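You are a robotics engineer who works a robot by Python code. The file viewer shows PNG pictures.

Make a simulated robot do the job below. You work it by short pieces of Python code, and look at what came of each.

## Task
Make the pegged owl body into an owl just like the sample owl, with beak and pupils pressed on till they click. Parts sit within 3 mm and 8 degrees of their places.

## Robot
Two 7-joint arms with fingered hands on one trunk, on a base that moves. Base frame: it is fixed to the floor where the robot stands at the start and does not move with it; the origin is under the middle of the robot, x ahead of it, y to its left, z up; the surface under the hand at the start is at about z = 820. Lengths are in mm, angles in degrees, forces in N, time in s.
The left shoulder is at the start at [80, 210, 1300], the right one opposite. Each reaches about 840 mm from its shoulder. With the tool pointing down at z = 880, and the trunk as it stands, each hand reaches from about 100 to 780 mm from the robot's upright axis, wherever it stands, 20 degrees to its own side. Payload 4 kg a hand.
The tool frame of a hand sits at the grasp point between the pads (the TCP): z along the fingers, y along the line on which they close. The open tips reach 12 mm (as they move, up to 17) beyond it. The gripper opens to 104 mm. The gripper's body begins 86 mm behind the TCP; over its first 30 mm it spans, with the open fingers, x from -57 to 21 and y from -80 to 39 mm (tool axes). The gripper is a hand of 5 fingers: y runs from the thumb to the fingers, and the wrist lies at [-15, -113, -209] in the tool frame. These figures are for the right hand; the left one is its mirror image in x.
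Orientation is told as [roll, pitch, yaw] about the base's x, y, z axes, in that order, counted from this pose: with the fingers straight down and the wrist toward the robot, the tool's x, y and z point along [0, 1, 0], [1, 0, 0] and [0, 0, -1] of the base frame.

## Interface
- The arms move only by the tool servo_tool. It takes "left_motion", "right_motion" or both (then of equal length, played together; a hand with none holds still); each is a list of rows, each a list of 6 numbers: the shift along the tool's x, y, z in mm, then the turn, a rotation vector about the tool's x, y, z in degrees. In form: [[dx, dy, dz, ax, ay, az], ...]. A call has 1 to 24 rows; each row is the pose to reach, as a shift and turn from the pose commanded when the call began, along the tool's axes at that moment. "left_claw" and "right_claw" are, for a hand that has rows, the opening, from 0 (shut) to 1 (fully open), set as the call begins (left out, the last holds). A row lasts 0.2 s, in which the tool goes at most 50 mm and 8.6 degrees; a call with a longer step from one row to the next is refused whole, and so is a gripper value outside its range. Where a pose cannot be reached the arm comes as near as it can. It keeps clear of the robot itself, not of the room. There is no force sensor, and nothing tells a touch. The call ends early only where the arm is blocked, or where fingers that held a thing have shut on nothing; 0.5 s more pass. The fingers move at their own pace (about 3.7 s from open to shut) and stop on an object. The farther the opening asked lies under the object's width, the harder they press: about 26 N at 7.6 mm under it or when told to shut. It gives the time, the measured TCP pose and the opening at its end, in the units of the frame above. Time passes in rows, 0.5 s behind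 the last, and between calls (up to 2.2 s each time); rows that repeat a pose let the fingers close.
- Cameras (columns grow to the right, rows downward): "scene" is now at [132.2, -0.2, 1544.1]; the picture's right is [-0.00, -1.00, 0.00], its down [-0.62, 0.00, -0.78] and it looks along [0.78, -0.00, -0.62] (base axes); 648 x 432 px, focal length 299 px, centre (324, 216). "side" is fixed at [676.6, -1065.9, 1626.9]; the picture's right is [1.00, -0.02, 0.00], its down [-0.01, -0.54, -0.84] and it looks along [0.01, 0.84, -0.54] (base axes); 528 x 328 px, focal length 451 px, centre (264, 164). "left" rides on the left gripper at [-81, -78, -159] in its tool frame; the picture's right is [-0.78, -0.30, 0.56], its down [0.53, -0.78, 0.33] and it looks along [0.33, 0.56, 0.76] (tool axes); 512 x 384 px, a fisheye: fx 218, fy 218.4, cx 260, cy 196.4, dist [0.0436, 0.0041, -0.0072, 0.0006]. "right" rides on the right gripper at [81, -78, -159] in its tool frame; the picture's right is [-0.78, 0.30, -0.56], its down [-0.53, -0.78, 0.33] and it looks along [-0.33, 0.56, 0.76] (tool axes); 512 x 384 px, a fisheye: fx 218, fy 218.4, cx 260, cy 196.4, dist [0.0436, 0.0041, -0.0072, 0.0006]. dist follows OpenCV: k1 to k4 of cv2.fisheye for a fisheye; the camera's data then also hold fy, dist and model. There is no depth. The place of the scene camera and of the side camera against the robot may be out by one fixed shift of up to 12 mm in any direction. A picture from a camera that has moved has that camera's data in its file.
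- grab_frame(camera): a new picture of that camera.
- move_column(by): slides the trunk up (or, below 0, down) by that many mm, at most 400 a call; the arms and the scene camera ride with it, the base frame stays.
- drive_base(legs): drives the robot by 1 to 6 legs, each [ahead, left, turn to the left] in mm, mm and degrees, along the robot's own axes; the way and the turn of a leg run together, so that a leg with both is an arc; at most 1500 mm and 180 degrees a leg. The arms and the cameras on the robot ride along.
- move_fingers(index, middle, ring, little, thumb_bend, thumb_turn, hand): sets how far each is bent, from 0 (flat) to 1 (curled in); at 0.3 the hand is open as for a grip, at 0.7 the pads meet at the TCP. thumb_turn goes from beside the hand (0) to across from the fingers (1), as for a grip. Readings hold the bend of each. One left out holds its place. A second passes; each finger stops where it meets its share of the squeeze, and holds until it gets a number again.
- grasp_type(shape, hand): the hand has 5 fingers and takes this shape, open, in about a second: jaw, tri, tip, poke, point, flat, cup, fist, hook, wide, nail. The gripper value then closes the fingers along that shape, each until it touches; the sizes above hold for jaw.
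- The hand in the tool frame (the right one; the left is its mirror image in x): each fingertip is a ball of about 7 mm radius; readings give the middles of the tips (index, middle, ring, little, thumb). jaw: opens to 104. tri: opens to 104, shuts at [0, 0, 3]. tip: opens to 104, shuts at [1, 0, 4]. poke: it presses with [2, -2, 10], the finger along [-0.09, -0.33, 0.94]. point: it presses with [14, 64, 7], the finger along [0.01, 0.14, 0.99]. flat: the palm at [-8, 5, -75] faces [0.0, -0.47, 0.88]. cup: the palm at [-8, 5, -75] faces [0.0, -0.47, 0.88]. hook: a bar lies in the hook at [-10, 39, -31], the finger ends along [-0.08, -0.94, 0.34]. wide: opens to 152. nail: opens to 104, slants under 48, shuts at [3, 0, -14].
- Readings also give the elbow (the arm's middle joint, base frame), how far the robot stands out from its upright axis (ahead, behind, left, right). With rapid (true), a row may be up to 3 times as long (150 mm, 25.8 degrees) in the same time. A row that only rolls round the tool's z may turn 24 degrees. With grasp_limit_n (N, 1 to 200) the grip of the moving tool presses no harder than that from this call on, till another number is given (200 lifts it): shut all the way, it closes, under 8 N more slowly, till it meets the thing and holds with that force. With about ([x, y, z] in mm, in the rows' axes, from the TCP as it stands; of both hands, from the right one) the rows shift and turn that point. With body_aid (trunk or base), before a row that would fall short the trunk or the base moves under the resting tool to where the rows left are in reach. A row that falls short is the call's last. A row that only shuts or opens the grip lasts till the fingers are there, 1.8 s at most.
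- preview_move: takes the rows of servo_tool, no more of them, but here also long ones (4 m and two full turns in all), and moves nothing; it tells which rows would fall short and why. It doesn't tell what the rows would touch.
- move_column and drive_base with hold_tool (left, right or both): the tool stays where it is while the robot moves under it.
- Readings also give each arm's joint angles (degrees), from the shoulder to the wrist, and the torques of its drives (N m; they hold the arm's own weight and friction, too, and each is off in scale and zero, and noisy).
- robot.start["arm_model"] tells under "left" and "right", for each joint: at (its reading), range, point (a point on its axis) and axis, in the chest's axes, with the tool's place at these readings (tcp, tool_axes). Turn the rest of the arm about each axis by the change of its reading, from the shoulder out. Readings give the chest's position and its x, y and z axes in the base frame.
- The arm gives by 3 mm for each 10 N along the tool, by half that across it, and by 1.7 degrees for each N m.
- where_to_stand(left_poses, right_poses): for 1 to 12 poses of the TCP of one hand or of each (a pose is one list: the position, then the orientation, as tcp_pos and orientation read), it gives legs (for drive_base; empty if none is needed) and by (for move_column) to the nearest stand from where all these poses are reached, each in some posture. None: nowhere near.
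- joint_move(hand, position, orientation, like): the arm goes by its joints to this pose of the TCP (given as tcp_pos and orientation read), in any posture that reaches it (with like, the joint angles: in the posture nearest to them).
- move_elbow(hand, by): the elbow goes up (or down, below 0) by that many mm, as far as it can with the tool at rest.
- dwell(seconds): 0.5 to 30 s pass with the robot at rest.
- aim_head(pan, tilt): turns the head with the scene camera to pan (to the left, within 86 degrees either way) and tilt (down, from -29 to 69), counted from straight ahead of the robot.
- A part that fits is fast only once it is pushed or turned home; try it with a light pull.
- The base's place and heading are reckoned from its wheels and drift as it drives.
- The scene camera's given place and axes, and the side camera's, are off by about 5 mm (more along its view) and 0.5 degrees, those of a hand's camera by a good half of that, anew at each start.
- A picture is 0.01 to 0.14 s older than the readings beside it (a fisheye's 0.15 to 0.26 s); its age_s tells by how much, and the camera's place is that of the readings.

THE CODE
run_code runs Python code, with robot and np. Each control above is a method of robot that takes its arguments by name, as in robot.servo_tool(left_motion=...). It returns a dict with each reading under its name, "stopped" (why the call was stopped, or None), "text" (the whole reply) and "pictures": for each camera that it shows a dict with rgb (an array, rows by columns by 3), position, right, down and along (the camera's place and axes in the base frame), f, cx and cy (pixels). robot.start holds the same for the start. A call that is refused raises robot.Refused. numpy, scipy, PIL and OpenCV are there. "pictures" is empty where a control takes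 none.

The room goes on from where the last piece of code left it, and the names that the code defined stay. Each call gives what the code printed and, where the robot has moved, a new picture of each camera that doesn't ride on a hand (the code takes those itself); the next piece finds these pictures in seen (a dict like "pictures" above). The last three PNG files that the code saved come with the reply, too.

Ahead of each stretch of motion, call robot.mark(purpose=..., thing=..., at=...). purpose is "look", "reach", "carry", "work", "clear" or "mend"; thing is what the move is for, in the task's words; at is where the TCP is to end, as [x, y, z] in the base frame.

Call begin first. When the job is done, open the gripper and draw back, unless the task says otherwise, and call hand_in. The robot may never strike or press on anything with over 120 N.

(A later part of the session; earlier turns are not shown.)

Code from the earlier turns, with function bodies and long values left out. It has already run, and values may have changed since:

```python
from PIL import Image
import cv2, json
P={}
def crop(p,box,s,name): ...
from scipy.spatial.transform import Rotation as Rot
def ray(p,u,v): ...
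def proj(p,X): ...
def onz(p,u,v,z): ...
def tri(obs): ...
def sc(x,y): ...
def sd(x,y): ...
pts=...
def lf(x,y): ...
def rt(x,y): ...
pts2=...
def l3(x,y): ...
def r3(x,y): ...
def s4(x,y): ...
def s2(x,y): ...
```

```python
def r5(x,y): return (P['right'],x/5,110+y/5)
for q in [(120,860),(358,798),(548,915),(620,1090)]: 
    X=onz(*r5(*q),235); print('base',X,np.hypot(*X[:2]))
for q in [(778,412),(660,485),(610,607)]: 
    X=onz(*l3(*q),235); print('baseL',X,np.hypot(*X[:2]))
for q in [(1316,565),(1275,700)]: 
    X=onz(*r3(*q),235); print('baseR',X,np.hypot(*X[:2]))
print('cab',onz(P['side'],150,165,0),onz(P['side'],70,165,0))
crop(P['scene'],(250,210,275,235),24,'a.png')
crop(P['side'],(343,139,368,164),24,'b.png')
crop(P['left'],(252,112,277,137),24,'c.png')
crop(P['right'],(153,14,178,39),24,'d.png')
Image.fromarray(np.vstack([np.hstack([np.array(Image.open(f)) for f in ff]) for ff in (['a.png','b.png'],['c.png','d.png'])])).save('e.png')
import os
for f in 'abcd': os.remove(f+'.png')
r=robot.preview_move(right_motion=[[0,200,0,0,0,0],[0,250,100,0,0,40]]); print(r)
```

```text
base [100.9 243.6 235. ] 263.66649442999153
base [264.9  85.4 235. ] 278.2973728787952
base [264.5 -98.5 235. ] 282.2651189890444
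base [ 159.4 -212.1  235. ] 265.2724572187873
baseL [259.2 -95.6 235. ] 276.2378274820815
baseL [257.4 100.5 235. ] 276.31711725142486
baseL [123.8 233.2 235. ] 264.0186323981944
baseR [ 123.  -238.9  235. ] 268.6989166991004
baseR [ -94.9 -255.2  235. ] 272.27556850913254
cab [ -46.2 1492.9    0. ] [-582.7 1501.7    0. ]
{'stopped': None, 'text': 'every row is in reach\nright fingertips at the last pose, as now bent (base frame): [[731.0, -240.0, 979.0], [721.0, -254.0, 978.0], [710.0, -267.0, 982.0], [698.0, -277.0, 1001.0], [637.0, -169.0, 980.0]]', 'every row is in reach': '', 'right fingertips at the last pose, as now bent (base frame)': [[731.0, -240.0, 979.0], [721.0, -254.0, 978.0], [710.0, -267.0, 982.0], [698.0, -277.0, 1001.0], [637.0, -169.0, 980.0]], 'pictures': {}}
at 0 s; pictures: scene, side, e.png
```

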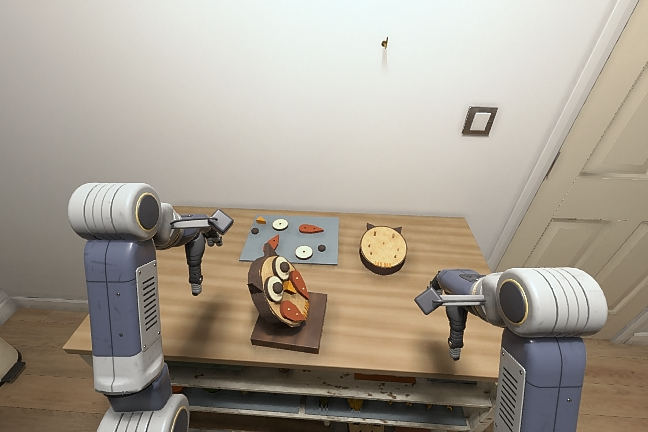

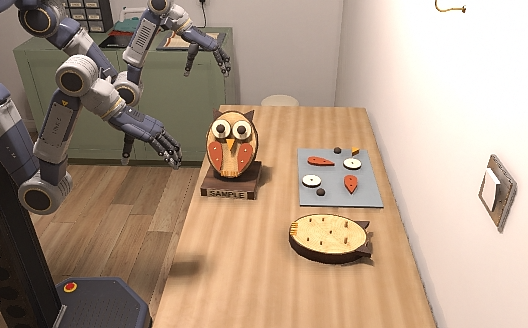

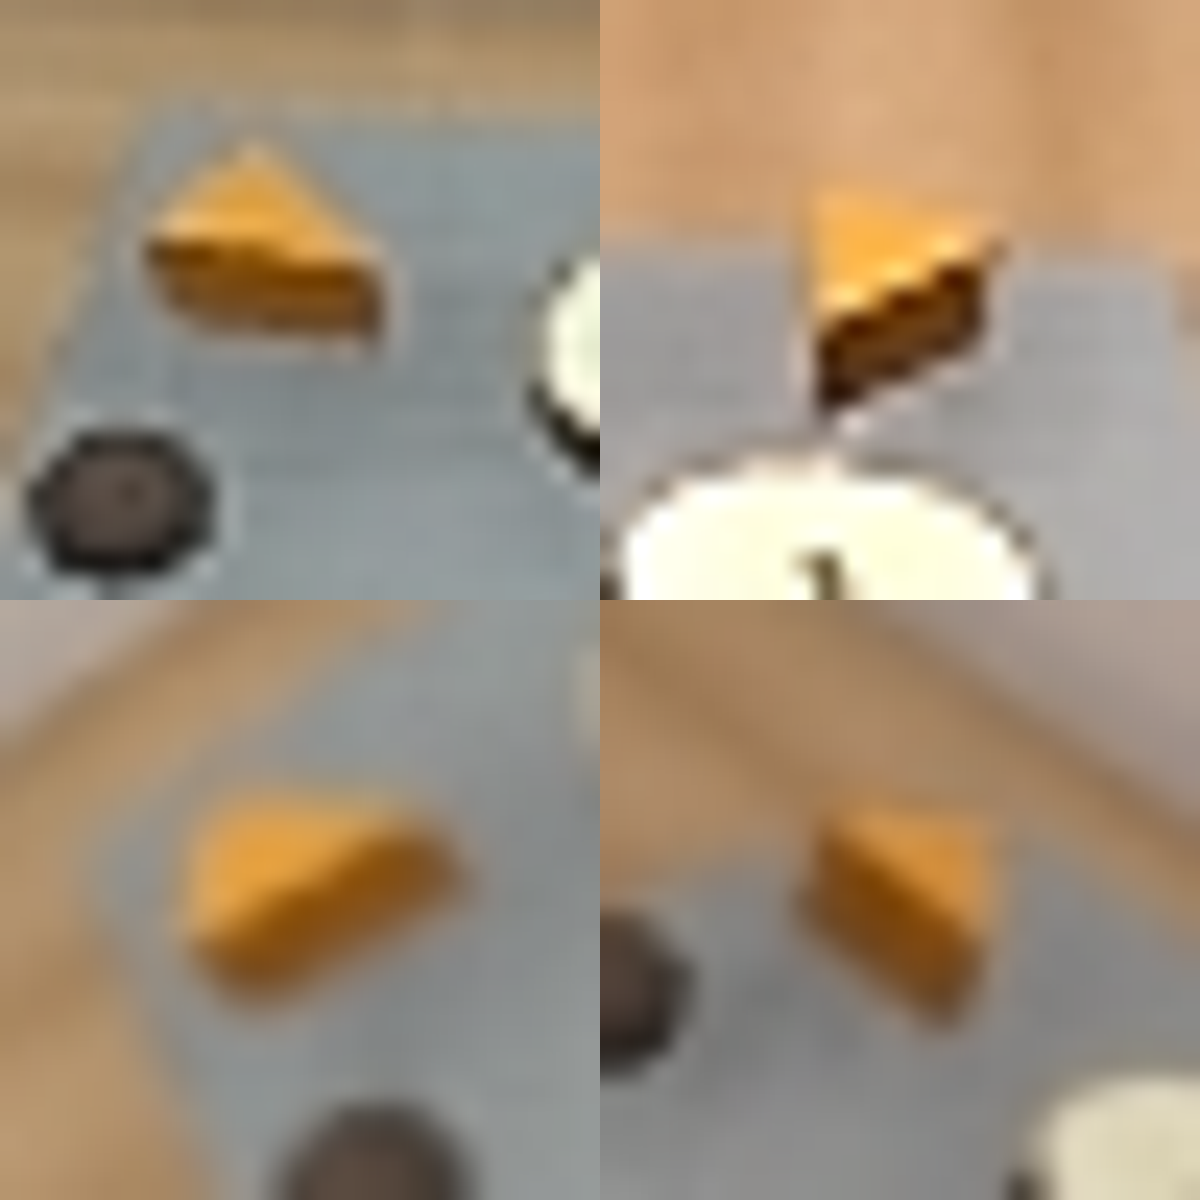

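```python
for q in [(145,240),(255,140),(385,265)]: print(onz(P['scene'],250+q[0]/24-.5,210+q[1]/24-.5,853))
for q in [(208,185),(410,230),(215,335)]: print(onz(P['side'],343+q[0]/24-.5,139+q[1]/24-.5,853))
AM=robot.start['arm_model']
R0=np.array([[0,1,0],[1,0,0],[0,0,-1.]]).T
def Rori(o): return Rot.from_euler('xyz',o,degrees=True).as_matrix()@R0
def oriR(R): return Rot.from_matrix(R@R0.T).as_euler('xyz',degrees=True)
def rodr(a,t):
    K=np.array([[0,-a[2],a[1]],[a[2],0,-a[0]],[-a[1],a[0],0]]); return np.eye(3)+np.sin(t)*K+(1-np.cos(t))*K@K
def fk(h,q):
    m=AM[h];R=np.eye(3);t=np.zeros(3);pts=[]
    for i in range(7):
        p=np.array(m['point'][i]);a=np.array(m['axis'][i]);a=a/np.linalg.norm(a)
        pts.append(R@p+t)
        Ri=rodr(a,np.radians(q[i]-m['at'][i])); t=t+R@(p-Ri@p); R=R@Ri
    return R@np.array(m['tcp'])+t,R@np.array(m['tool_axes']).T,np.array(pts)
from scipy.optimize import least_squares
def ik(h,stand,pos,ori,sw,q0=None):
    C=np.array([stand[0],stand[1],stand[3]]);Rc=rodr([0,0,1],np.radians(stand[2]));C=C+Rc@[3.7,0,0]
    p=Rc.T@(np.array(pos)-C);R=Rc.T@Rori(ori)
    S=np.array(AM[h]['point'][1]);W=p+R@np.array([-15 if h=='right' else 15,-113,-209]);d=np.linalg.norm(W-S)
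    u=(W-S)/d;dn=np.array([0,0,-1.]);dn=dn-u*(dn@u);dn/=np.linalg.norm(dn);out=np.cross(dn,u)*(1 if h=='right' else -1)
    E=(S+W)/2+np.sqrt(max(300.6**2-d*d/4,1))*(np.cos(np.radians(sw))*dn+np.sin(np.radians(sw))*out)
    def f(q):
        a,b,pp=fk(h,q);return np.r_[a-p,200*Rot.from_matrix(b@R.T).as_rotvec(),.05*(pp[3]-E)]
    s=least_squares(f,q0 if q0 is not None else [30,50,0,70,0,-60,0])
    pp=fk(h,s.x)[2]@Rc.T+C
    return s.x,d,pp[3],pp[5]
samp=np.array([[538,158,1045],[660,135,1050],[600,150,1040],[545,120,990],[660,100,990],[560,75,990],[625,63,990],[600,180,1030],[520,90,950],[665,65,950],[590,20,880]])
def segd(a,b,X):
    t=np.clip((X-a)@(b-a)/((b-a)@(b-a)),0,1);return np.linalg.norm(X-(a+t[:,None]*(b-a)),axis=1).min()
T={'wingA':([950,58,846],-8),'wingB':([858,175,846],67),'plL':([835,-146,872],-88),'plR':([818,-234,872],-116),'beak':([995,228,848],-30),'plB':([850,-196,875],-101),'eyeA':([972,154,846],30),'eyeB':([832,61,846],40),'pupA':([938,238,846],45),'pupB':([850,3,846],30),'plE':([880,-233,872],-11)}
for stand in [(195,90,50,1300),(195,130,55,1330)]:
  print(stand)
  for k,(p,y) in T.items():
    for sw in (0,30):
        q,d,E,W=ik('right',stand,p,[0,0,y],sw);print(k,sw,q.round(),round(d),E.round(),round(segd(E,W,samp)))
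```

```text
[986.3 249.2 853. ]
[1011.   236.4  853. ]
[980.2 211.5 853. ]
[995.9 259.6 853. ]
[1022.1  246.5  853. ]
[989.4 218.2 853. ]
(195, 90, 50, 1300)
wingA 0 [ 45.  29.  -0.  62. -10. -55.  17.] 495 [ 537.   29. 1029.] 53
wingA 30 [ 70.  36. -48.  62.   5. -56.  35.] 495 [ 557.  -54. 1049.] 103
wingB 0 [ 44.  28.  -0.  64.  33. -74. -65.] 489 [ 530.   31. 1026.] 50
wingB 30 [ 71.  35. -49.  64.  54. -63. -52.] 489 [ 552.  -55. 1046.] 99
plL 0 [ 57.  27.  -0.  71. -36. -91.  78.] 466 [ 523.    2. 1023.] 85
plL 30 [ 88.  34. -52.  71. -11. -97.  94.] 466 [ 524.  -93. 1046.] 150
plR 0 [ 68.  38.  -0.  54. -37. -96.  96.] 517 [ 569.  -35. 1052.] 126
plR 30 [  87.   43.  -42.   54.   -8. -102.  108.] 517 [ 554. -110. 1071.] 195
beak 0 [ 22.  63.  -0.   7. -39. -54.  77.] 597 [ 635.  137. 1145.] 86
beak 30 [ 24.  63. -31.   7. -10. -55.  79.] 597 [ 646.  122. 1149.] 89
plB 0 [ 63.  36.  -0.  57. -37. -92.  87.] 508 [ 565.  -18. 1047.] 109
plB 30 [ 84.  42. -43.  57.  -9. -97. 100.] 508 [ 557.  -98. 1066.] 177
eyeA 0 [ 42.  40.  -0.  46.  17. -52. -28.] 538 [ 584.   42. 1058.] 69
eyeA 30 [ 58.  44. -40.  46.  35. -47. -15.] 538 [ 601.  -24. 1074.] 108
eyeB 0 [ 57.  14.  -0.  82.  28. -71. -50.] 427 [ 460.   11. 1004.] 81
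eyeB 30 [105.  26. -69.  82.  43. -59. -32.] 427 [ 464.  -96. 1028.] 128
pupA 0 [ 34.  40.  -0.  45.  21. -54. -37.] 538 [ 579.   65. 1058.] 46
pupA 30 [ 50.  44. -40.  45.  41. -48. -24.] 538 [ 605.    3. 1074.] 91
pupB 0 [ 64.  16.  -0.  79.  26. -69. -47.] 437 [ 470.    2. 1007.] 96
pupB 30 [108.  27. -65.  79.  42. -58. -29.] 437 [ 462. -102. 1030.] 155
plE 0 [ 84.  31.  -0.  65.  16. -62. -26.] 485 [ 520.  -60. 1032.] 146
plE 30 [111.  37. -48.  65.  32. -55.  -9.] 485 [ 479. -139. 1053.] 237
(195, 130, 55, 1330)
wingA 0 [ 57.  28.  -0.  58.  -5. -49.   8.] 505 [ 535.   71. 1055.] 66
wingA 30 [ 83.  34. -49.  58.   9. -49.  27.] 505 [ 544.  -12. 1074.] 94
wingB 0 [ 57.  26.  -0.  61.  35. -75. -74.] 498 [ 527.   73. 1052.] 62
wingB 30 [ 85.  33. -51.  61.  58. -64. -63.] 498 [ 537.  -12. 1071.] 90
plL 0 [ 70.  27.  -0.  65. -36. -81.  75.] 486 [ 527.   45. 1054.] 76
plL 30 [ 99.  34. -51.  65. -12. -87.  90.] 486 [ 516.  -44. 1074.] 135
plR 0 [ 80.  42.  -0.  42. -37. -86.  95.] 545 [ 581.   -1. 1093.] 128
plR 30 [ 94.  45. -39.  42.  -9. -90. 105.] 545 [ 562.  -62. 1108.] 177
beak 0 [ 33.  51.  -0.  21. -36. -54.  69.] 583 [ 619.  160. 1128.] 80
beak 30 [ 39.  53. -34.  21. -10. -56.  75.] 583 [ 638.  128. 1137.] 78
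plB 0 [ 75.  38.  -0.  48. -37. -82.  85.] 531 [ 573.   19. 1082.] 109
plB 30 [ 92.  43. -41.  48. -10. -87.  96.] 531 [ 558.  -51. 1099.] 160
eyeA 0 [ 54.  38.  -0.  43.  22. -50. -39.] 543 [ 582.   79. 1081.] 60
eyeA 30 [ 70.  42. -41.  43.  42. -44. -26.] 543 [ 592.   14. 1096.] 107
eyeB 0 [ 72.  14.  -0.  76.  32. -71. -62.] 450 [ 467.   60. 1035.] 65
eyeB 30 [117.  25. -67.  76.  49. -59. -46.] 450 [ 454.  -40. 1056.] 114
pupA 0 [ 46.  36.  -0.  46.  26. -54. -46.] 537 [ 572.  101. 1076.] 28
pupA 30 [ 64.  40. -42.  46.  46. -47. -34.] 537 [ 592.   35. 1092.] 73
pupB 0 [ 78.  18.  -0.  71.  31. -68. -59.] 465 [ 482.   47. 1039.] 76
pupB 30 [117.  27. -61.  71.  48. -57. -44.] 465 [ 459.  -47. 1059.] 138
plE 0 [ 96.  37.  -0.  50.  21. -55. -37.] 527 [ 537.  -31. 1078.] 139
plE 30 [114.  41. -42.  50.  40. -49. -23.] 527 [ 497.  -92. 1095.] 207
at 0 s; pictures: none, as the robot has not moved
```

```python
last=dict(robot.start)
def upd(r):
    global last
    if 'right_tcp_pos' in r: last=r
    return r
def show(r=None):
    r=r or last
    print('t',r['time'],'stop',r['stopped'],'pos',r['right_tcp_pos'],'ori',r['right_orientation'],'w',r['right_gripper_width'],'elbow',r['right_elbow'],'q',r['right_joint angles'],'tq',r['right_joint torques'],'chest',r['chest position'])
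def pose(): return np.array(last['right_tcp_pos'],float),Rori(last['right_orientation'])
from scipy.ndimage import gaussian_filter1d
def mkrows(wps,vmax=38,wmax=7.5,rnd=20,nmin=2,ease=True):
    p0,Rm=pose();o0=np.array(last['right_orientation'],float)
    K=np.array([np.r_[p0,o0]]+[np.r_[w[0],(w[1] if np.ndim(w[1]) else [0,0,w[1]])] for w in wps],float)
    cost=lambda D:np.maximum(np.linalg.norm(D[:,:3],axis=1),np.linalg.norm(D[:,3:],axis=1)*vmax/wmax)
    s=np.r_[0,np.cumsum(cost(np.diff(K,axis=0))+1e-6)];n=600;ss=np.linspace(0,s[-1],n)
    Q=np.stack([np.interp(ss,s,K[:,i]) for i in range(6)],1)
    if len(wps)>1 and rnd>0:
        E=np.vstack([2*Q[0]-Q[:0:-1],Q,2*Q[-1]-Q[-2::-1]]);Q=gaussian_filter1d(E,min(rnd/(ss[1]),n/5),axis=0)[n-1:2*n-1]
    s=np.r_[0,np.cumsum(cost(np.diff(Q,axis=0))+1e-9)];L=s[-1]
    N=nmin
    while True:
        w=np.minimum(1,np.minimum(np.arange(1,N+1)/2.5,np.arange(N,0,-1)/3.)) if ease else np.ones(N)
        if w.sum()*vmax>=L: break
        N+=1
    si=np.cumsum(w)/w.sum()*L
    G=np.stack([np.interp(si,s,Q[:,i]) for i in range(6)],1)
    return G
def torows(G,p0,Rm): return [list(map(float,np.r_[Rm.T@(g[:3]-p0),np.degrees(Rot.from_matrix(Rm.T@Rori(g[3:])).as_rotvec())])) for g in G]
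def prev(wps,**k):
    G=mkrows(wps,**k); 
    if len(G)>24: G=G[np.linspace(0,len(G)-1,24).round().astype(int)]
    return robot.preview_move(right_motion=torows(G,*pose()))['text']
def go(wps,claw=None,limit=None,quiet=False,**k):
    G=mkrows(wps,**k);p0,Rm=pose()
    for i in range(0,len(G),24):
        g=G[i:i+24];a={}
        if claw is not None and i==0:a['right_claw']=float(claw)
        if limit is not None and i==0:a['grasp_limit_n']=limit
        r=upd(robot.servo_tool(right_motion=torows(g,p0,Rm),**a))
        p0,Rm=g[-1,:3],Rori(g[-1,3:])
        if r['stopped']:break
    if not quiet: show(r)
    return r
V={}
def snap(name,cam='right'):
    r=robot.grab_frame(camera=cam);p=r['pictures'][cam];p['tcp']=np.array(last['right_tcp_pos']);p['ori']=np.array(last['right_orientation']);p['tips']=np.array(last['right_fingertips']);V[name]=p;return p
V['start']=P['right'];V['start']['tcp']=np.array(last['right_tcp_pos']);V['start']['ori']=np.array(last['right_orientation'])
for a,b in [((360,560),(445,42)),((520,950),(135,150)),((577,645),(421,231)),((665,818),(266,296))]: print(tri([lf(*a),rt(*b)]))
w=[([290,-540,1010],-45)]
print(prev(w))
robot.mark(purpose='reach',thing='eye',at=[290,-540,1010])
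r=go(w)
print(r['text'])
```

```text
(array([ 663.6,  127. , 1042.9]), [1.0, 1.0])
(array([ 545.5,  145.9, 1037. ]), [4.2, 4.2])
(array([ 625.1,   87.5, 1000.1]), [1.1, 1.1])
(array([564.7,  97. , 999.8]), [0.5, 0.5])
every row is in reach
right fingertips at the last pose, as now bent (base frame): [[334.0, -577.0, 1009.0], [323.0, -590.0, 1008.0], [311.0, -602.0, 1012.0], [299.0, -611.0, 1031.0], [247.0, -498.0, 1010.0]]
t 3.6 stop None pos [288.3, -539.1, 1010.6] ori [0.2, 0.0, -45.1] w 103.8 elbow [141.8, -262.1, 1009.1] q [45.6, 19.0, 23.7, 113.5, 7.5, -97.0, -22.0] tq [0.77, 10.79, -0.23, 4.59, 0.55, 0.88, 0.04] chest [1.6, -0.3, 1300.2]
time: 3.6
left_tcp_pos: [522.3, 214.3, 1124.6]
left_orientation: [0.0, 0.1, 0.0]
left_gripper_width: 103.8
left_shape: jaw
left_bend: [0.3, 0.3, 0.3, 0.3, 0.3, 0.97]
left_fingertips: [[-6.1, 58.4, 3.1], [11.5, 59.3, 3.9], [27.5, 59.8, -0.1], [42.7, 57.1, -18.8], [0.0, -59.5, 1.5]]
left_joint angles: [6.8, 43.1, -4.1, 106.0, 4.9, -111.9, 0.5]
left_joint torques: [0.47, 11.12, 0.85, 2.94, -0.2, 0.8, 0.11]
left_elbow: [267.5, 232.4, 1068.0]
right_tcp_pos: [288.3, -539.1, 1010.6]
right_orientation: [0.2, 0.0, -45.1]
right_gripper_width: 103.8
right_shape: jaw
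right_bend: [0.3, 0.3, 0.3, 0.3, 0.3, 0.97]
right_fingertips: [[5.9, 57.5, 2.7], [-10.5, 59.2, 3.3], [-28.5, 59.1, 0.1], [-42.8, 56.9, -18.7], [0.3, -58.5, 2.3]]
right_joint angles: [45.6, 19.0, 23.7, 113.5, 7.5, -97.0, -22.0]
right_joint torques: [0.77, 10.79, -0.23, 4.59, 0.55, 0.88, 0.04]
right_elbow: [141.8, -262.1, 1009.1]
right joints allow a turn about the tool's z of: [220.0, -200.0]
trunk travel left (down, up): [-675.0, 165.0]
robot x, y, heading: [0.8, 1.5, 0.4]
stands out: [599.0, 270.0, 281.0, 621.0]
chest position: [1.6, -0.3, 1300.2]
chest axes: [[1.0, 0.0, -0.0021], [0.0, 1.0, 0.0006], [0.0021, -0.0006, 1.0]]
head pan, tilt: [-0.1, 38.2]
at 4 s; pictures: scene, side
```

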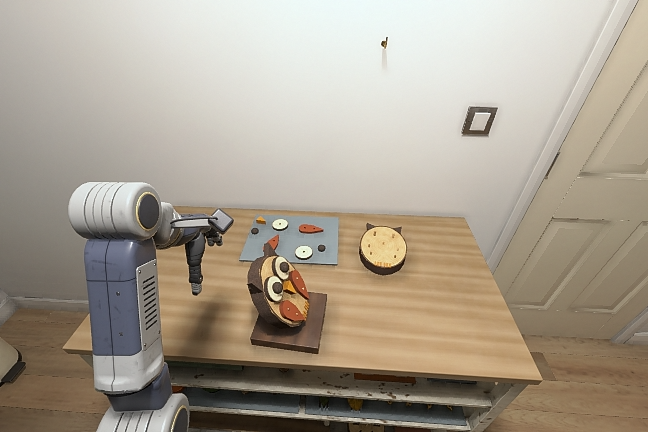

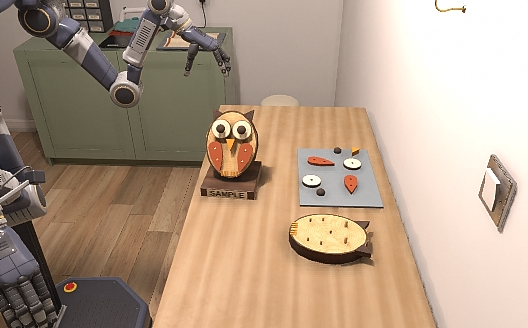

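```python
snap('swung')
robot.mark(purpose='reach',thing='eye',at=[795,-197,1010])
r=upd(robot.drive_base(legs=[[190,-101,45]]));show(r);print(r['robot x, y, heading'],r['chest axes'])
p=snap('v0');crop(p,(0,0,512,384),3,'a.png')
```

```text
t 6.5 stop None pos [802.9, -196.0, 1010.6] ori [0.0, 0.0, 0.0] w 103.8 elbow [496.3, -103.5, 1009.4] q [45.4, 19.0, 23.6, 113.5, 7.4, -97.0, -21.9] tq [0.77, 11.82, -0.24, 4.67, 0.56, 0.83, 0.02] chest [216.6, -18.7, 1299.9]
[214.7, -22.4, 45.2] [[0.7052, 0.709, -0.0026], [-0.709, 0.7052, 0.0007], [0.0024, 0.0014, 1.0]]
at 6 s; pictures: scene, side, a.png
```

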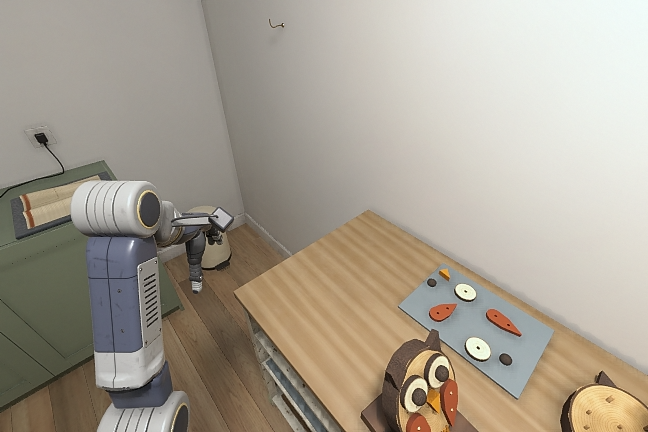

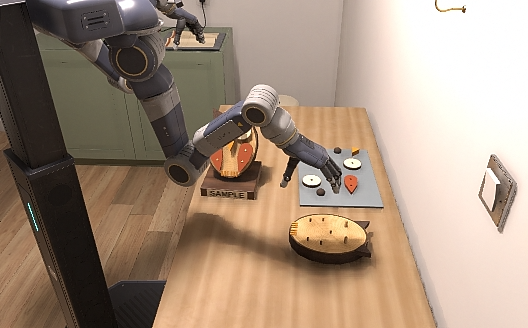

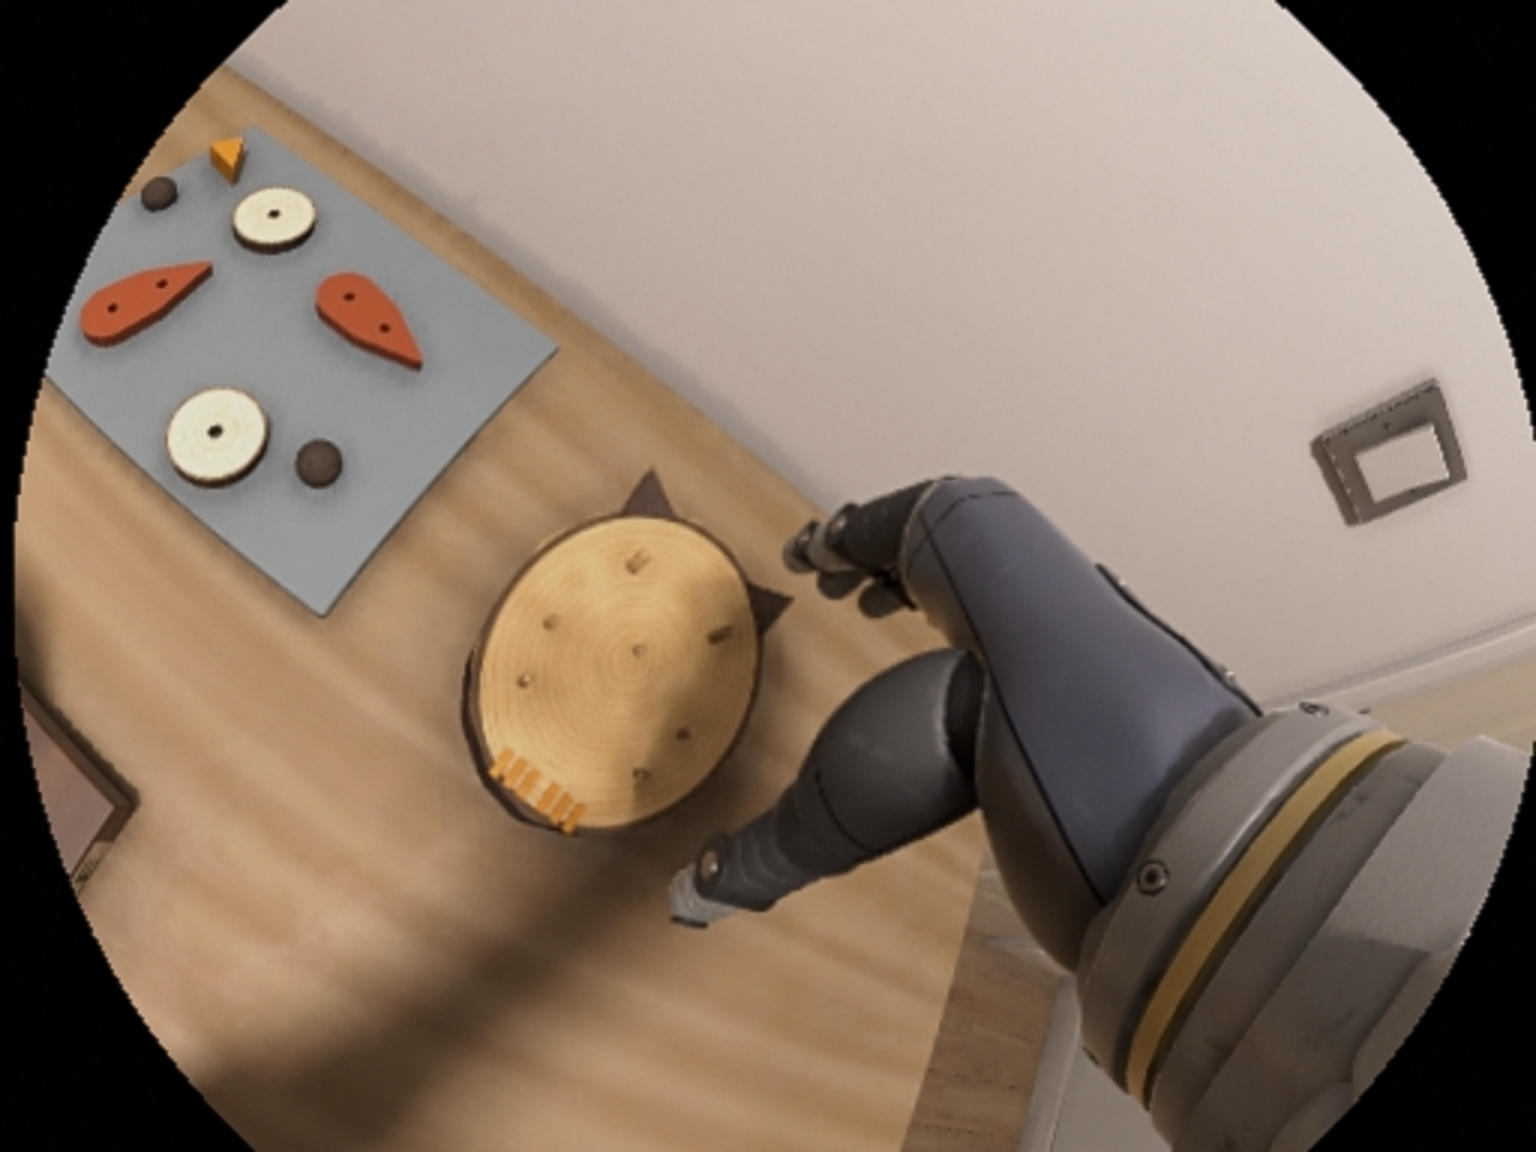

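```python
from PIL import ImageDraw
def ortho(p,c,z,half=60,s=6,grid=10,marks=(),hy=None,gain=1,raw=False):
    hy=hy or half
    xs=c[0]+half-(np.arange(int(2*half*s))+.5)/s; ys=c[1]+hy-(np.arange(int(2*hy*s))+.5)/s
    X,Y=np.meshgrid(xs,ys,indexing='ij');uv=proj(p,np.stack([X,Y,np.full_like(X,z)],-1)).astype(np.float32)
    a=cv2.remap(p['rgb'],uv[...,0],uv[...,1],cv2.INTER_CUBIC)
    if raw: return a,X,Y
    a=np.clip(a*float(gain),0,255).astype(np.uint8)
    im=Image.fromarray(a);d=ImageDraw.Draw(im,'RGBA')
    f=lambda x,y:((c[1]+hy-y)*s,(c[0]+half-x)*s)
    if grid:
        for x in np.arange(np.ceil((c[0]-half)/grid)*grid,c[0]+half,grid):
            v=f(x,0)[1];d.line([(0,v),(im.width,v)],fill=(0,0,255,50));d.text((1,v),'%d'%x,fill=(0,0,255,255))
        for y in np.arange(np.ceil((c[1]-hy)/grid)*grid,c[1]+hy,grid):
            u=f(0,y)[0];d.line([(u,0),(u,im.height)],fill=(0,0,255,50));d.text((u+1,1),'%d'%y,fill=(0,0,255,255))
    for m in marks:
        u,v=f(m[0],m[1]);rr=(m[2] if len(m)>2 else .5)*s;d.ellipse([u-rr,v-rr,u+rr,v+rr],outline=(0,255,0,255))
    return np.array(im)
def save(a,n='a.png'): Image.fromarray(a).save(n)
robot.mark(purpose='look',thing='owl parts and owl body',at=last['right_tcp_pos'])
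r=upd(robot.aim_head(pan=-48,tilt=52))
robot.mark(purpose='reach',thing='eye',at=[832,60,850])
r=upd(robot.grasp_type(shape='tri',hand='right'));show(r);print(r['right_fingertips'],r['right_bend'])
p=snap('v0');s=snap('s0','scene')
save(ortho(p,[900,120],846,half=130,hy=160,s=4,grid=20),'a.png')
save(ortho(p,[850,-195],860,half=110,hy=100,s=5,grid=20),'b.png')
crop(p,(0,0,512,384),2,'c.png')
```

```text
t 8.9 stop None pos [802.0, -197.2, 1011.4] ori [0.1, -0.1, 0.0] w 102.3 elbow [499.4, -105.3, 1011.3] q [45.5, 19.0, 23.6, 113.6, 7.5, -97.0, -21.9] tq [0.39, 11.36, -0.43, 4.48, 0.41, 0.92, 0.07] chest [216.1, -19.1, 1299.9]
[[9.4, 57.8, 2.6], [-9.4, 58.9, 3.3], [-25.5, -7.7, -51.9], [-36.4, -8.7, -55.2], [0.3, -58.5, 2.3]] [0.31, 0.3, 0.93, 0.92, 0.3, 0.97]
at 9 s; pictures: scene, side, a.png, b.png, c.png
```

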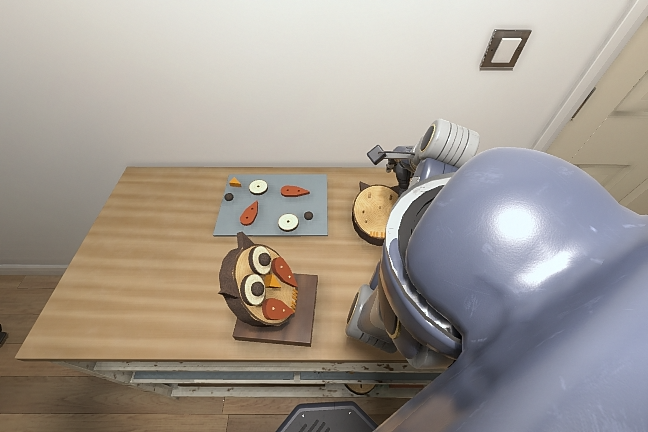

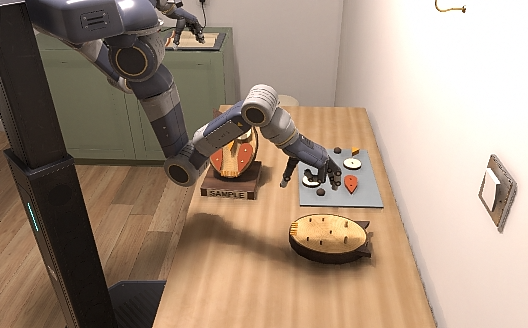

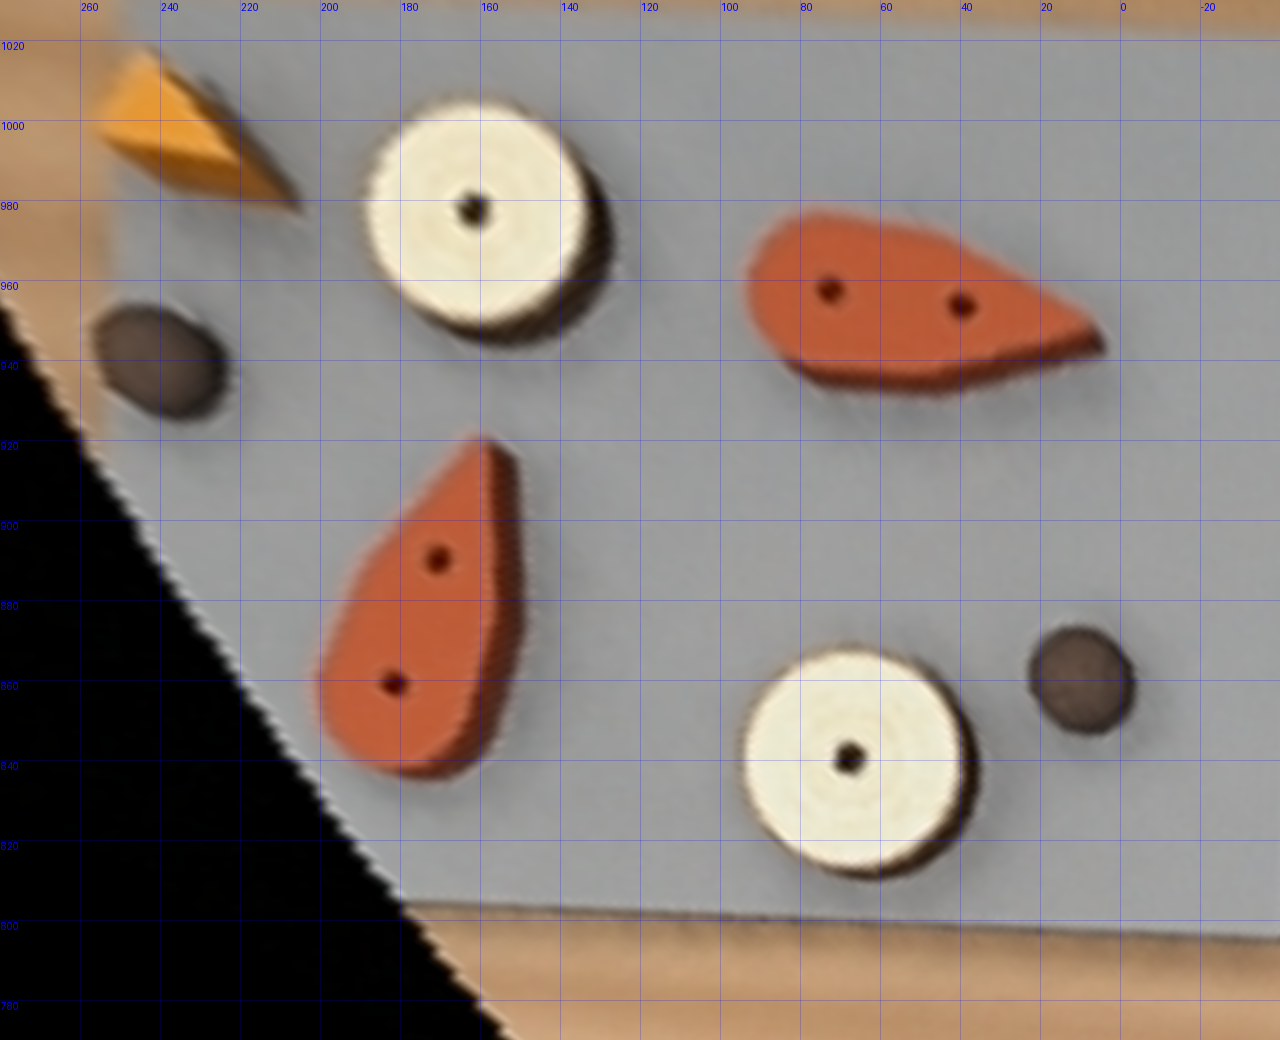

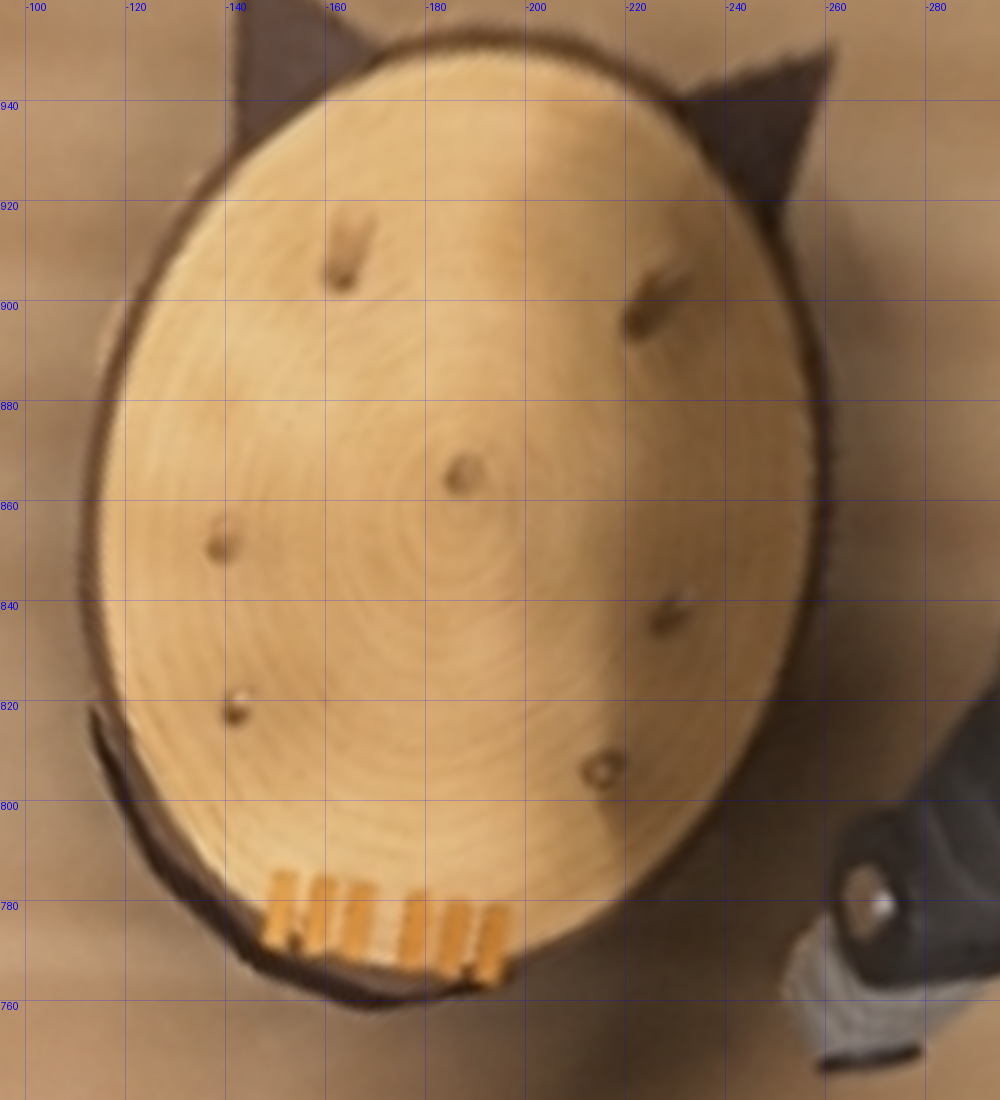

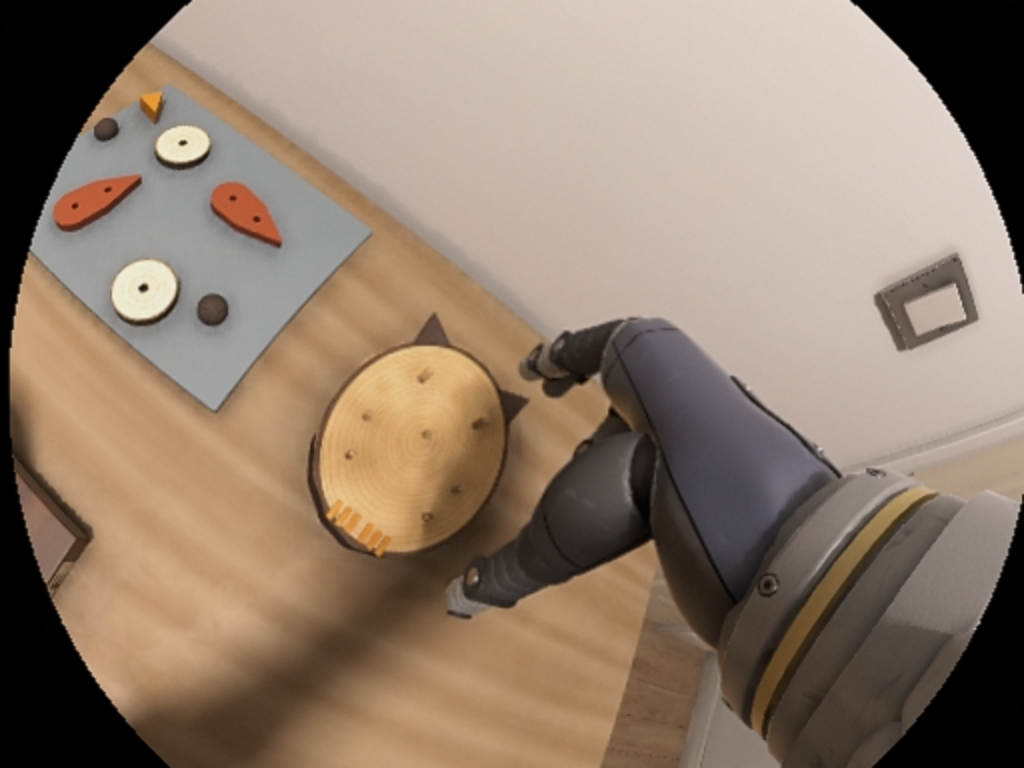

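```python
CMD=np.array([802.5,-196.6,1011.0,0.05,-0.05,0.0])
def pose(): return CMD[:3].copy(),Rori(CMD[3:])
import inspect
def mkrows(wps,vmax=38,wmax=7.5,rnd=20,nmin=2,ease=True):
    K=np.array([CMD]+[np.r_[w[0],(w[1] if np.ndim(w[1]) else [0,0,w[1]])] for w in wps],float)
    cost=lambda D:np.maximum(np.linalg.norm(D[:,:3],axis=1),np.linalg.norm(D[:,3:],axis=1)*vmax/wmax)
    s=np.r_[0,np.cumsum(cost(np.diff(K,axis=0))+1e-6)];n=600;ss=np.linspace(0,s[-1],n)
    Q=np.stack([np.interp(ss,s,K[:,i]) for i in range(6)],1)
    if len(wps)>1 and rnd>0:
        E=np.vstack([2*Q[0]-Q[:0:-1],Q,2*Q[-1]-Q[-2::-1]]);Q=gaussian_filter1d(E,min(rnd/(ss[1]),n/5),axis=0)[n-1:2*n-1]
    s=np.r_[0,np.cumsum(cost(np.diff(Q,axis=0))+1e-9)];L=s[-1]
    N=nmin
    while True:
        w=np.minimum(1,np.minimum(np.arange(1,N+1)/2.5,np.arange(N,0,-1)/3.)) if ease else np.ones(N)
        if w.sum()*vmax>=L: break
        N+=1
    si=np.cumsum(w)/w.sum()*L
    return np.stack([np.interp(si,s,Q[:,i]) for i in range(6)],1)
LOG=[]
def play(G,claw=None,limit=None,quiet=False):
    global CMD
    for i in range(0,len(G),24):
        g=G[i:i+24];a={}
        if claw is not None and i==0:a['right_claw']=float(claw)
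        if limit is not None and i==0:a['grasp_limit_n']=limit
        r=upd(robot.servo_tool(right_motion=torows(g,*pose()),**a))
        CMD=g[-1].copy()
        m=np.r_[r['right_tcp_pos'],r['right_orientation']]
        LOG.append((CMD.copy(),m,r))
        if r['stopped'] or np.linalg.norm(m[:3]-CMD[:3])>25:
            print('STOPPED',r['text']);CMD=m.copy();break
    if not quiet: show(r);print('  cmd',CMD,'err',m-CMD,'tips',[r['right_fingertips'][i] for i in (0,1,4)])
    return r
def go(wps,claw=None,limit=None,quiet=False,**k): return play(mkrows(wps,**k),claw,limit,quiet)
def grip(claw,limit=None,n=1): return play(np.array([CMD]*n),claw,limit)
def snap(name,cam='right',n=4):
    ps=[robot.grab_frame(camera=cam)['pictures'][cam] for i in range(n)];p=ps[-1]
    p['rgb']=np.mean([q['rgb'] for q in ps],0).round().astype(np.uint8)
    p['tcp']=np.array(last['right_tcp_pos']);p['ori']=np.array(last['right_orientation']);p['tips']=np.array(last['right_fingertips']);p['cmd']=CMD.copy();V[name]=p;return p
a=robot.grab_frame(camera='right');b=robot.grab_frame(camera='right');print(np.abs(a['pictures']['right']['rgb'].astype(int)-b['pictures']['right']['rgb']).mean(),a.get('time'),b.get('time'))
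snap('v0')
for k in ['start','swung','v0']:
    p=V[k];R=Rori(p['ori']);print(k,R.T@(p['position']-p['tcp']),(R.T@p['along']*1000),(R.T@p['right']*1000))
robot.mark(purpose='reach',thing='eye',at=[840,68,838])
r=go([([835,40,930],12),([840,68,885],15)],claw=0.70)
p=snap('v1');crop(p,(0,0,512,384),2,'c.png')
save(ortho(p,[900,120],846,half=130,hy=160,s=4,grid=20),'a.png')
```

```text
2.072138468424479 None None
start [  81.8  -77.4 -159.2] [-335.5  556.7  759.9] [-774.7  295.9 -558.9]
swung [  81.1  -77.1 -158.8] [-336.5  555.2  760.6] [-774.4  296.3 -558.9]
v0 [  82.2  -78.3 -160. ] [-334.5  553.7  762.6] [-775.5  297.9 -556.5]
t 12.0 stop None pos [839.5, 68.1, 884.0] ori [0.2, 0.1, 15.0] w 72.5 elbow [468.1, -83.9, 1004.7] q [17.3, 14.1, 5.3, 89.6, -5.9, -66.9, 7.9] tq [0.78, 13.04, 0.11, 5.58, -0.03, 0.89, 0.03] chest [216.1, -18.5, 1299.9]
  cmd [840.  68. 885.   0.   0.  15.] err [-0.5  0.1 -1.   0.2  0.1  0. ] tips [[9.4, 42.7, 4.1], [-8.8, 43.1, 3.9], [-0.4, -44.3, 3.1]]
at 12 s; pictures: scene, side, c.png, a.png
```

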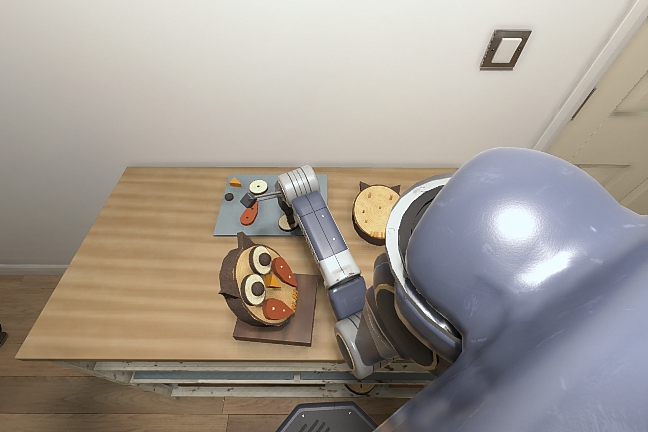

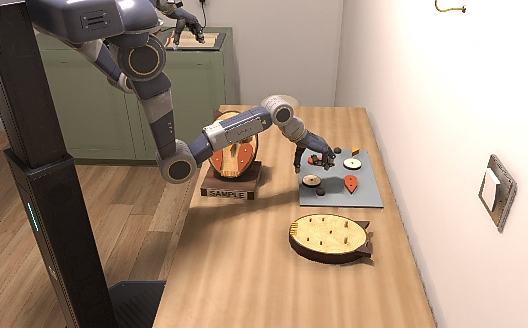

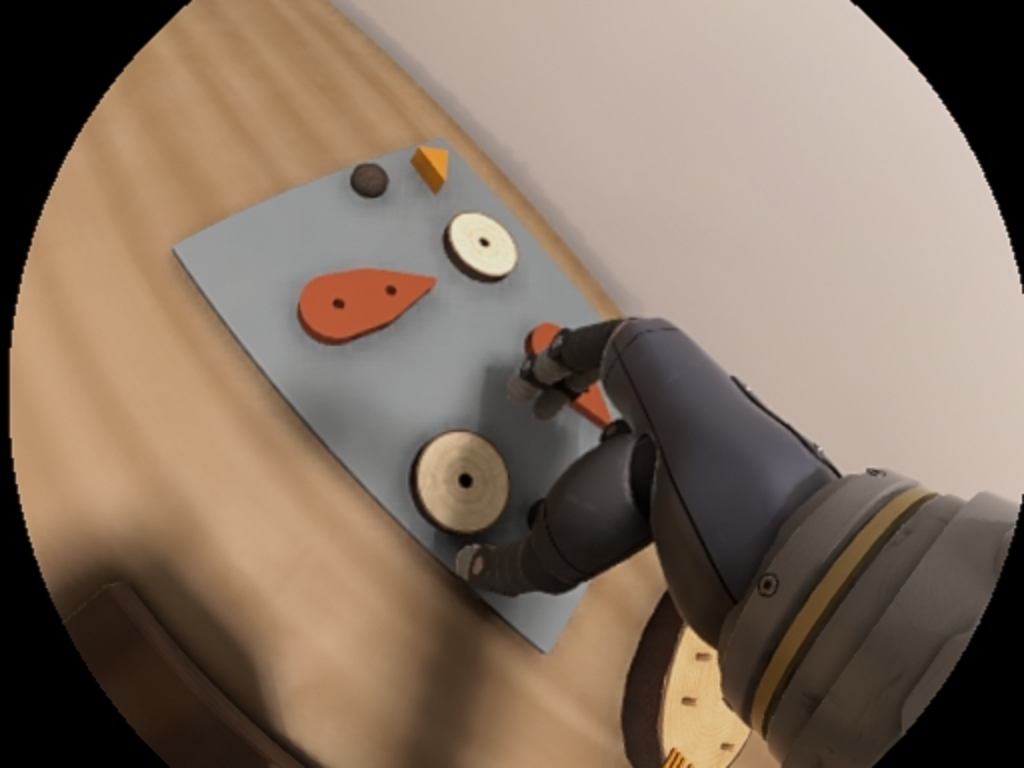

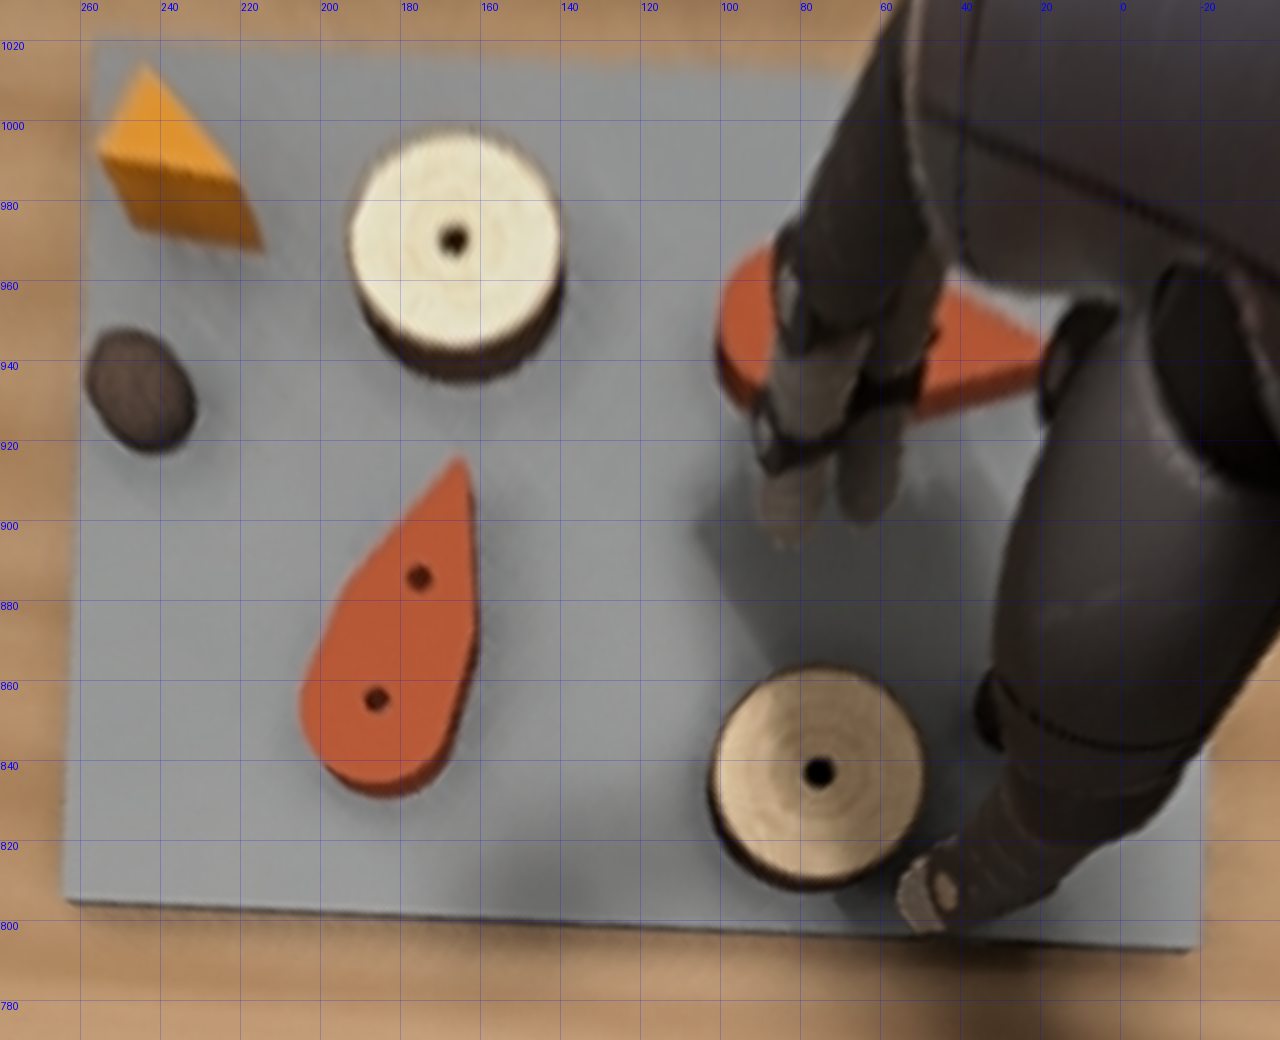

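```python
def hole(p,c,z,r=6.0,dark=True):
    c=np.array(c[:2],float)
    for it in range(4):
        a,X,Y=ortho(p,c,z,half=r+2,s=6,raw=True);g=a.astype(float)@[.6,.3,.1]
        D=np.hypot(X-c[0],Y-c[1]);bg=np.median(g[(D>r-1)&(D<r+1)]);mn=g[D<r].min()
        w=np.clip((bg-g)/(bg-mn)-.3,0,.4)*(D<r);c=np.array([(w*X).sum(),(w*Y).sum()])/w.sum()
    dia=2*np.sqrt((w/.4).sum()/36/np.pi)
    return c,proj(p,[c[0],c[1],z]),dia
OBS={}
for k,a,b in [('eyeA',(977,162),(970,166)),('eyeB',(841,68),(837,75)),('wB1',(859,181),(855,186)),('wB2',(890,171),(886,175))]:
    o=[]
    for v,c in (('v0',a),('v1',b)):
        cc,uv,d=hole(V[v],c,846);OBS[(v,k)]=uv;o.append((V[v],*uv));print('  ',v,cc,round(d,1))
    print(k,tri(o))
for k,a in [('wA1',(957,72)),('wA2',(954,39))]: OBS[('v0',k)]=hole(V['v0'],a,846)[1]
p=V['v1'];R=Rori(p['ori']);print(R.T@(p['position']-p['tcp']),p['position'],V['v0']['position'])
def zoom(p,box,s,pts=(),gain=1,circ=(),gam=1):
    a=np.clip(255*(p['rgb']/255.*gain)**gam,0,255).astype(np.uint8)
    im=Image.fromarray(a).crop(box);im=im.resize((im.width*s,im.height*s),Image.BICUBIC);d=ImageDraw.Draw(im)
    for X in pts:
        u,v=(proj(p,X)+.5-box[:2])*s;d.ellipse([u-1,v-1,u+1,v+1],fill=(0,255,0))
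    for X,rr in circ:
        dd=X-p['position'];dd/=np.linalg.norm(dd);e1=np.cross(dd,[1,0,0.1]);e1/=np.linalg.norm(e1);e2=np.cross(dd,e1)
        for t in np.arange(0,6.28,.2):
            u,v=(proj(p,X+rr*(np.cos(t)*e1+np.sin(t)*e2))+.5-box[:2])*s;d.ellipse([u-1,v-1,u+1,v+1],fill=(0,255,255))
    return np.array(im)
save(zoom(p,(200,160,320,310),8,circ=[(p['tcp']+R@t,7) for t in p['tips']],gam=.7),'a.png')
save(np.hstack([zoom(V['v0'],(98,195,118,215),30),zoom(V['v1'],(262,315,282,335),30)]),'b.png')
```

```text
v0 [977.3 161.4] 7.4
   v1 [969.8 166.4] 6.7
eyeA (array([984.4, 169.3, 835.1]), [1.3, 1.3])
   v0 [840.3  67.5] 7.3
   v1 [836.9  75. ] 7.5
eyeB (array([842.7,  72.6, 836.2]), [1.0, 1.0])
   v0 [859.  181.3] 5.8
   v1 [855.1 185.8] 5.7
wB1 (array([861.9, 189.2, 836.4]), [1.1, 1.1])
   v0 [890.  170.3] 6.0
   v1 [885.4 175.1] 6.0
wB2 (array([893.9, 178. , 836.2]), [1.1, 1.1])
[  82.2  -79.8 -159. ] [ 741.6  126.4 1043.4] [ 723.4 -115.3 1171.4]
at 12 s; pictures: a.png, b.png
```

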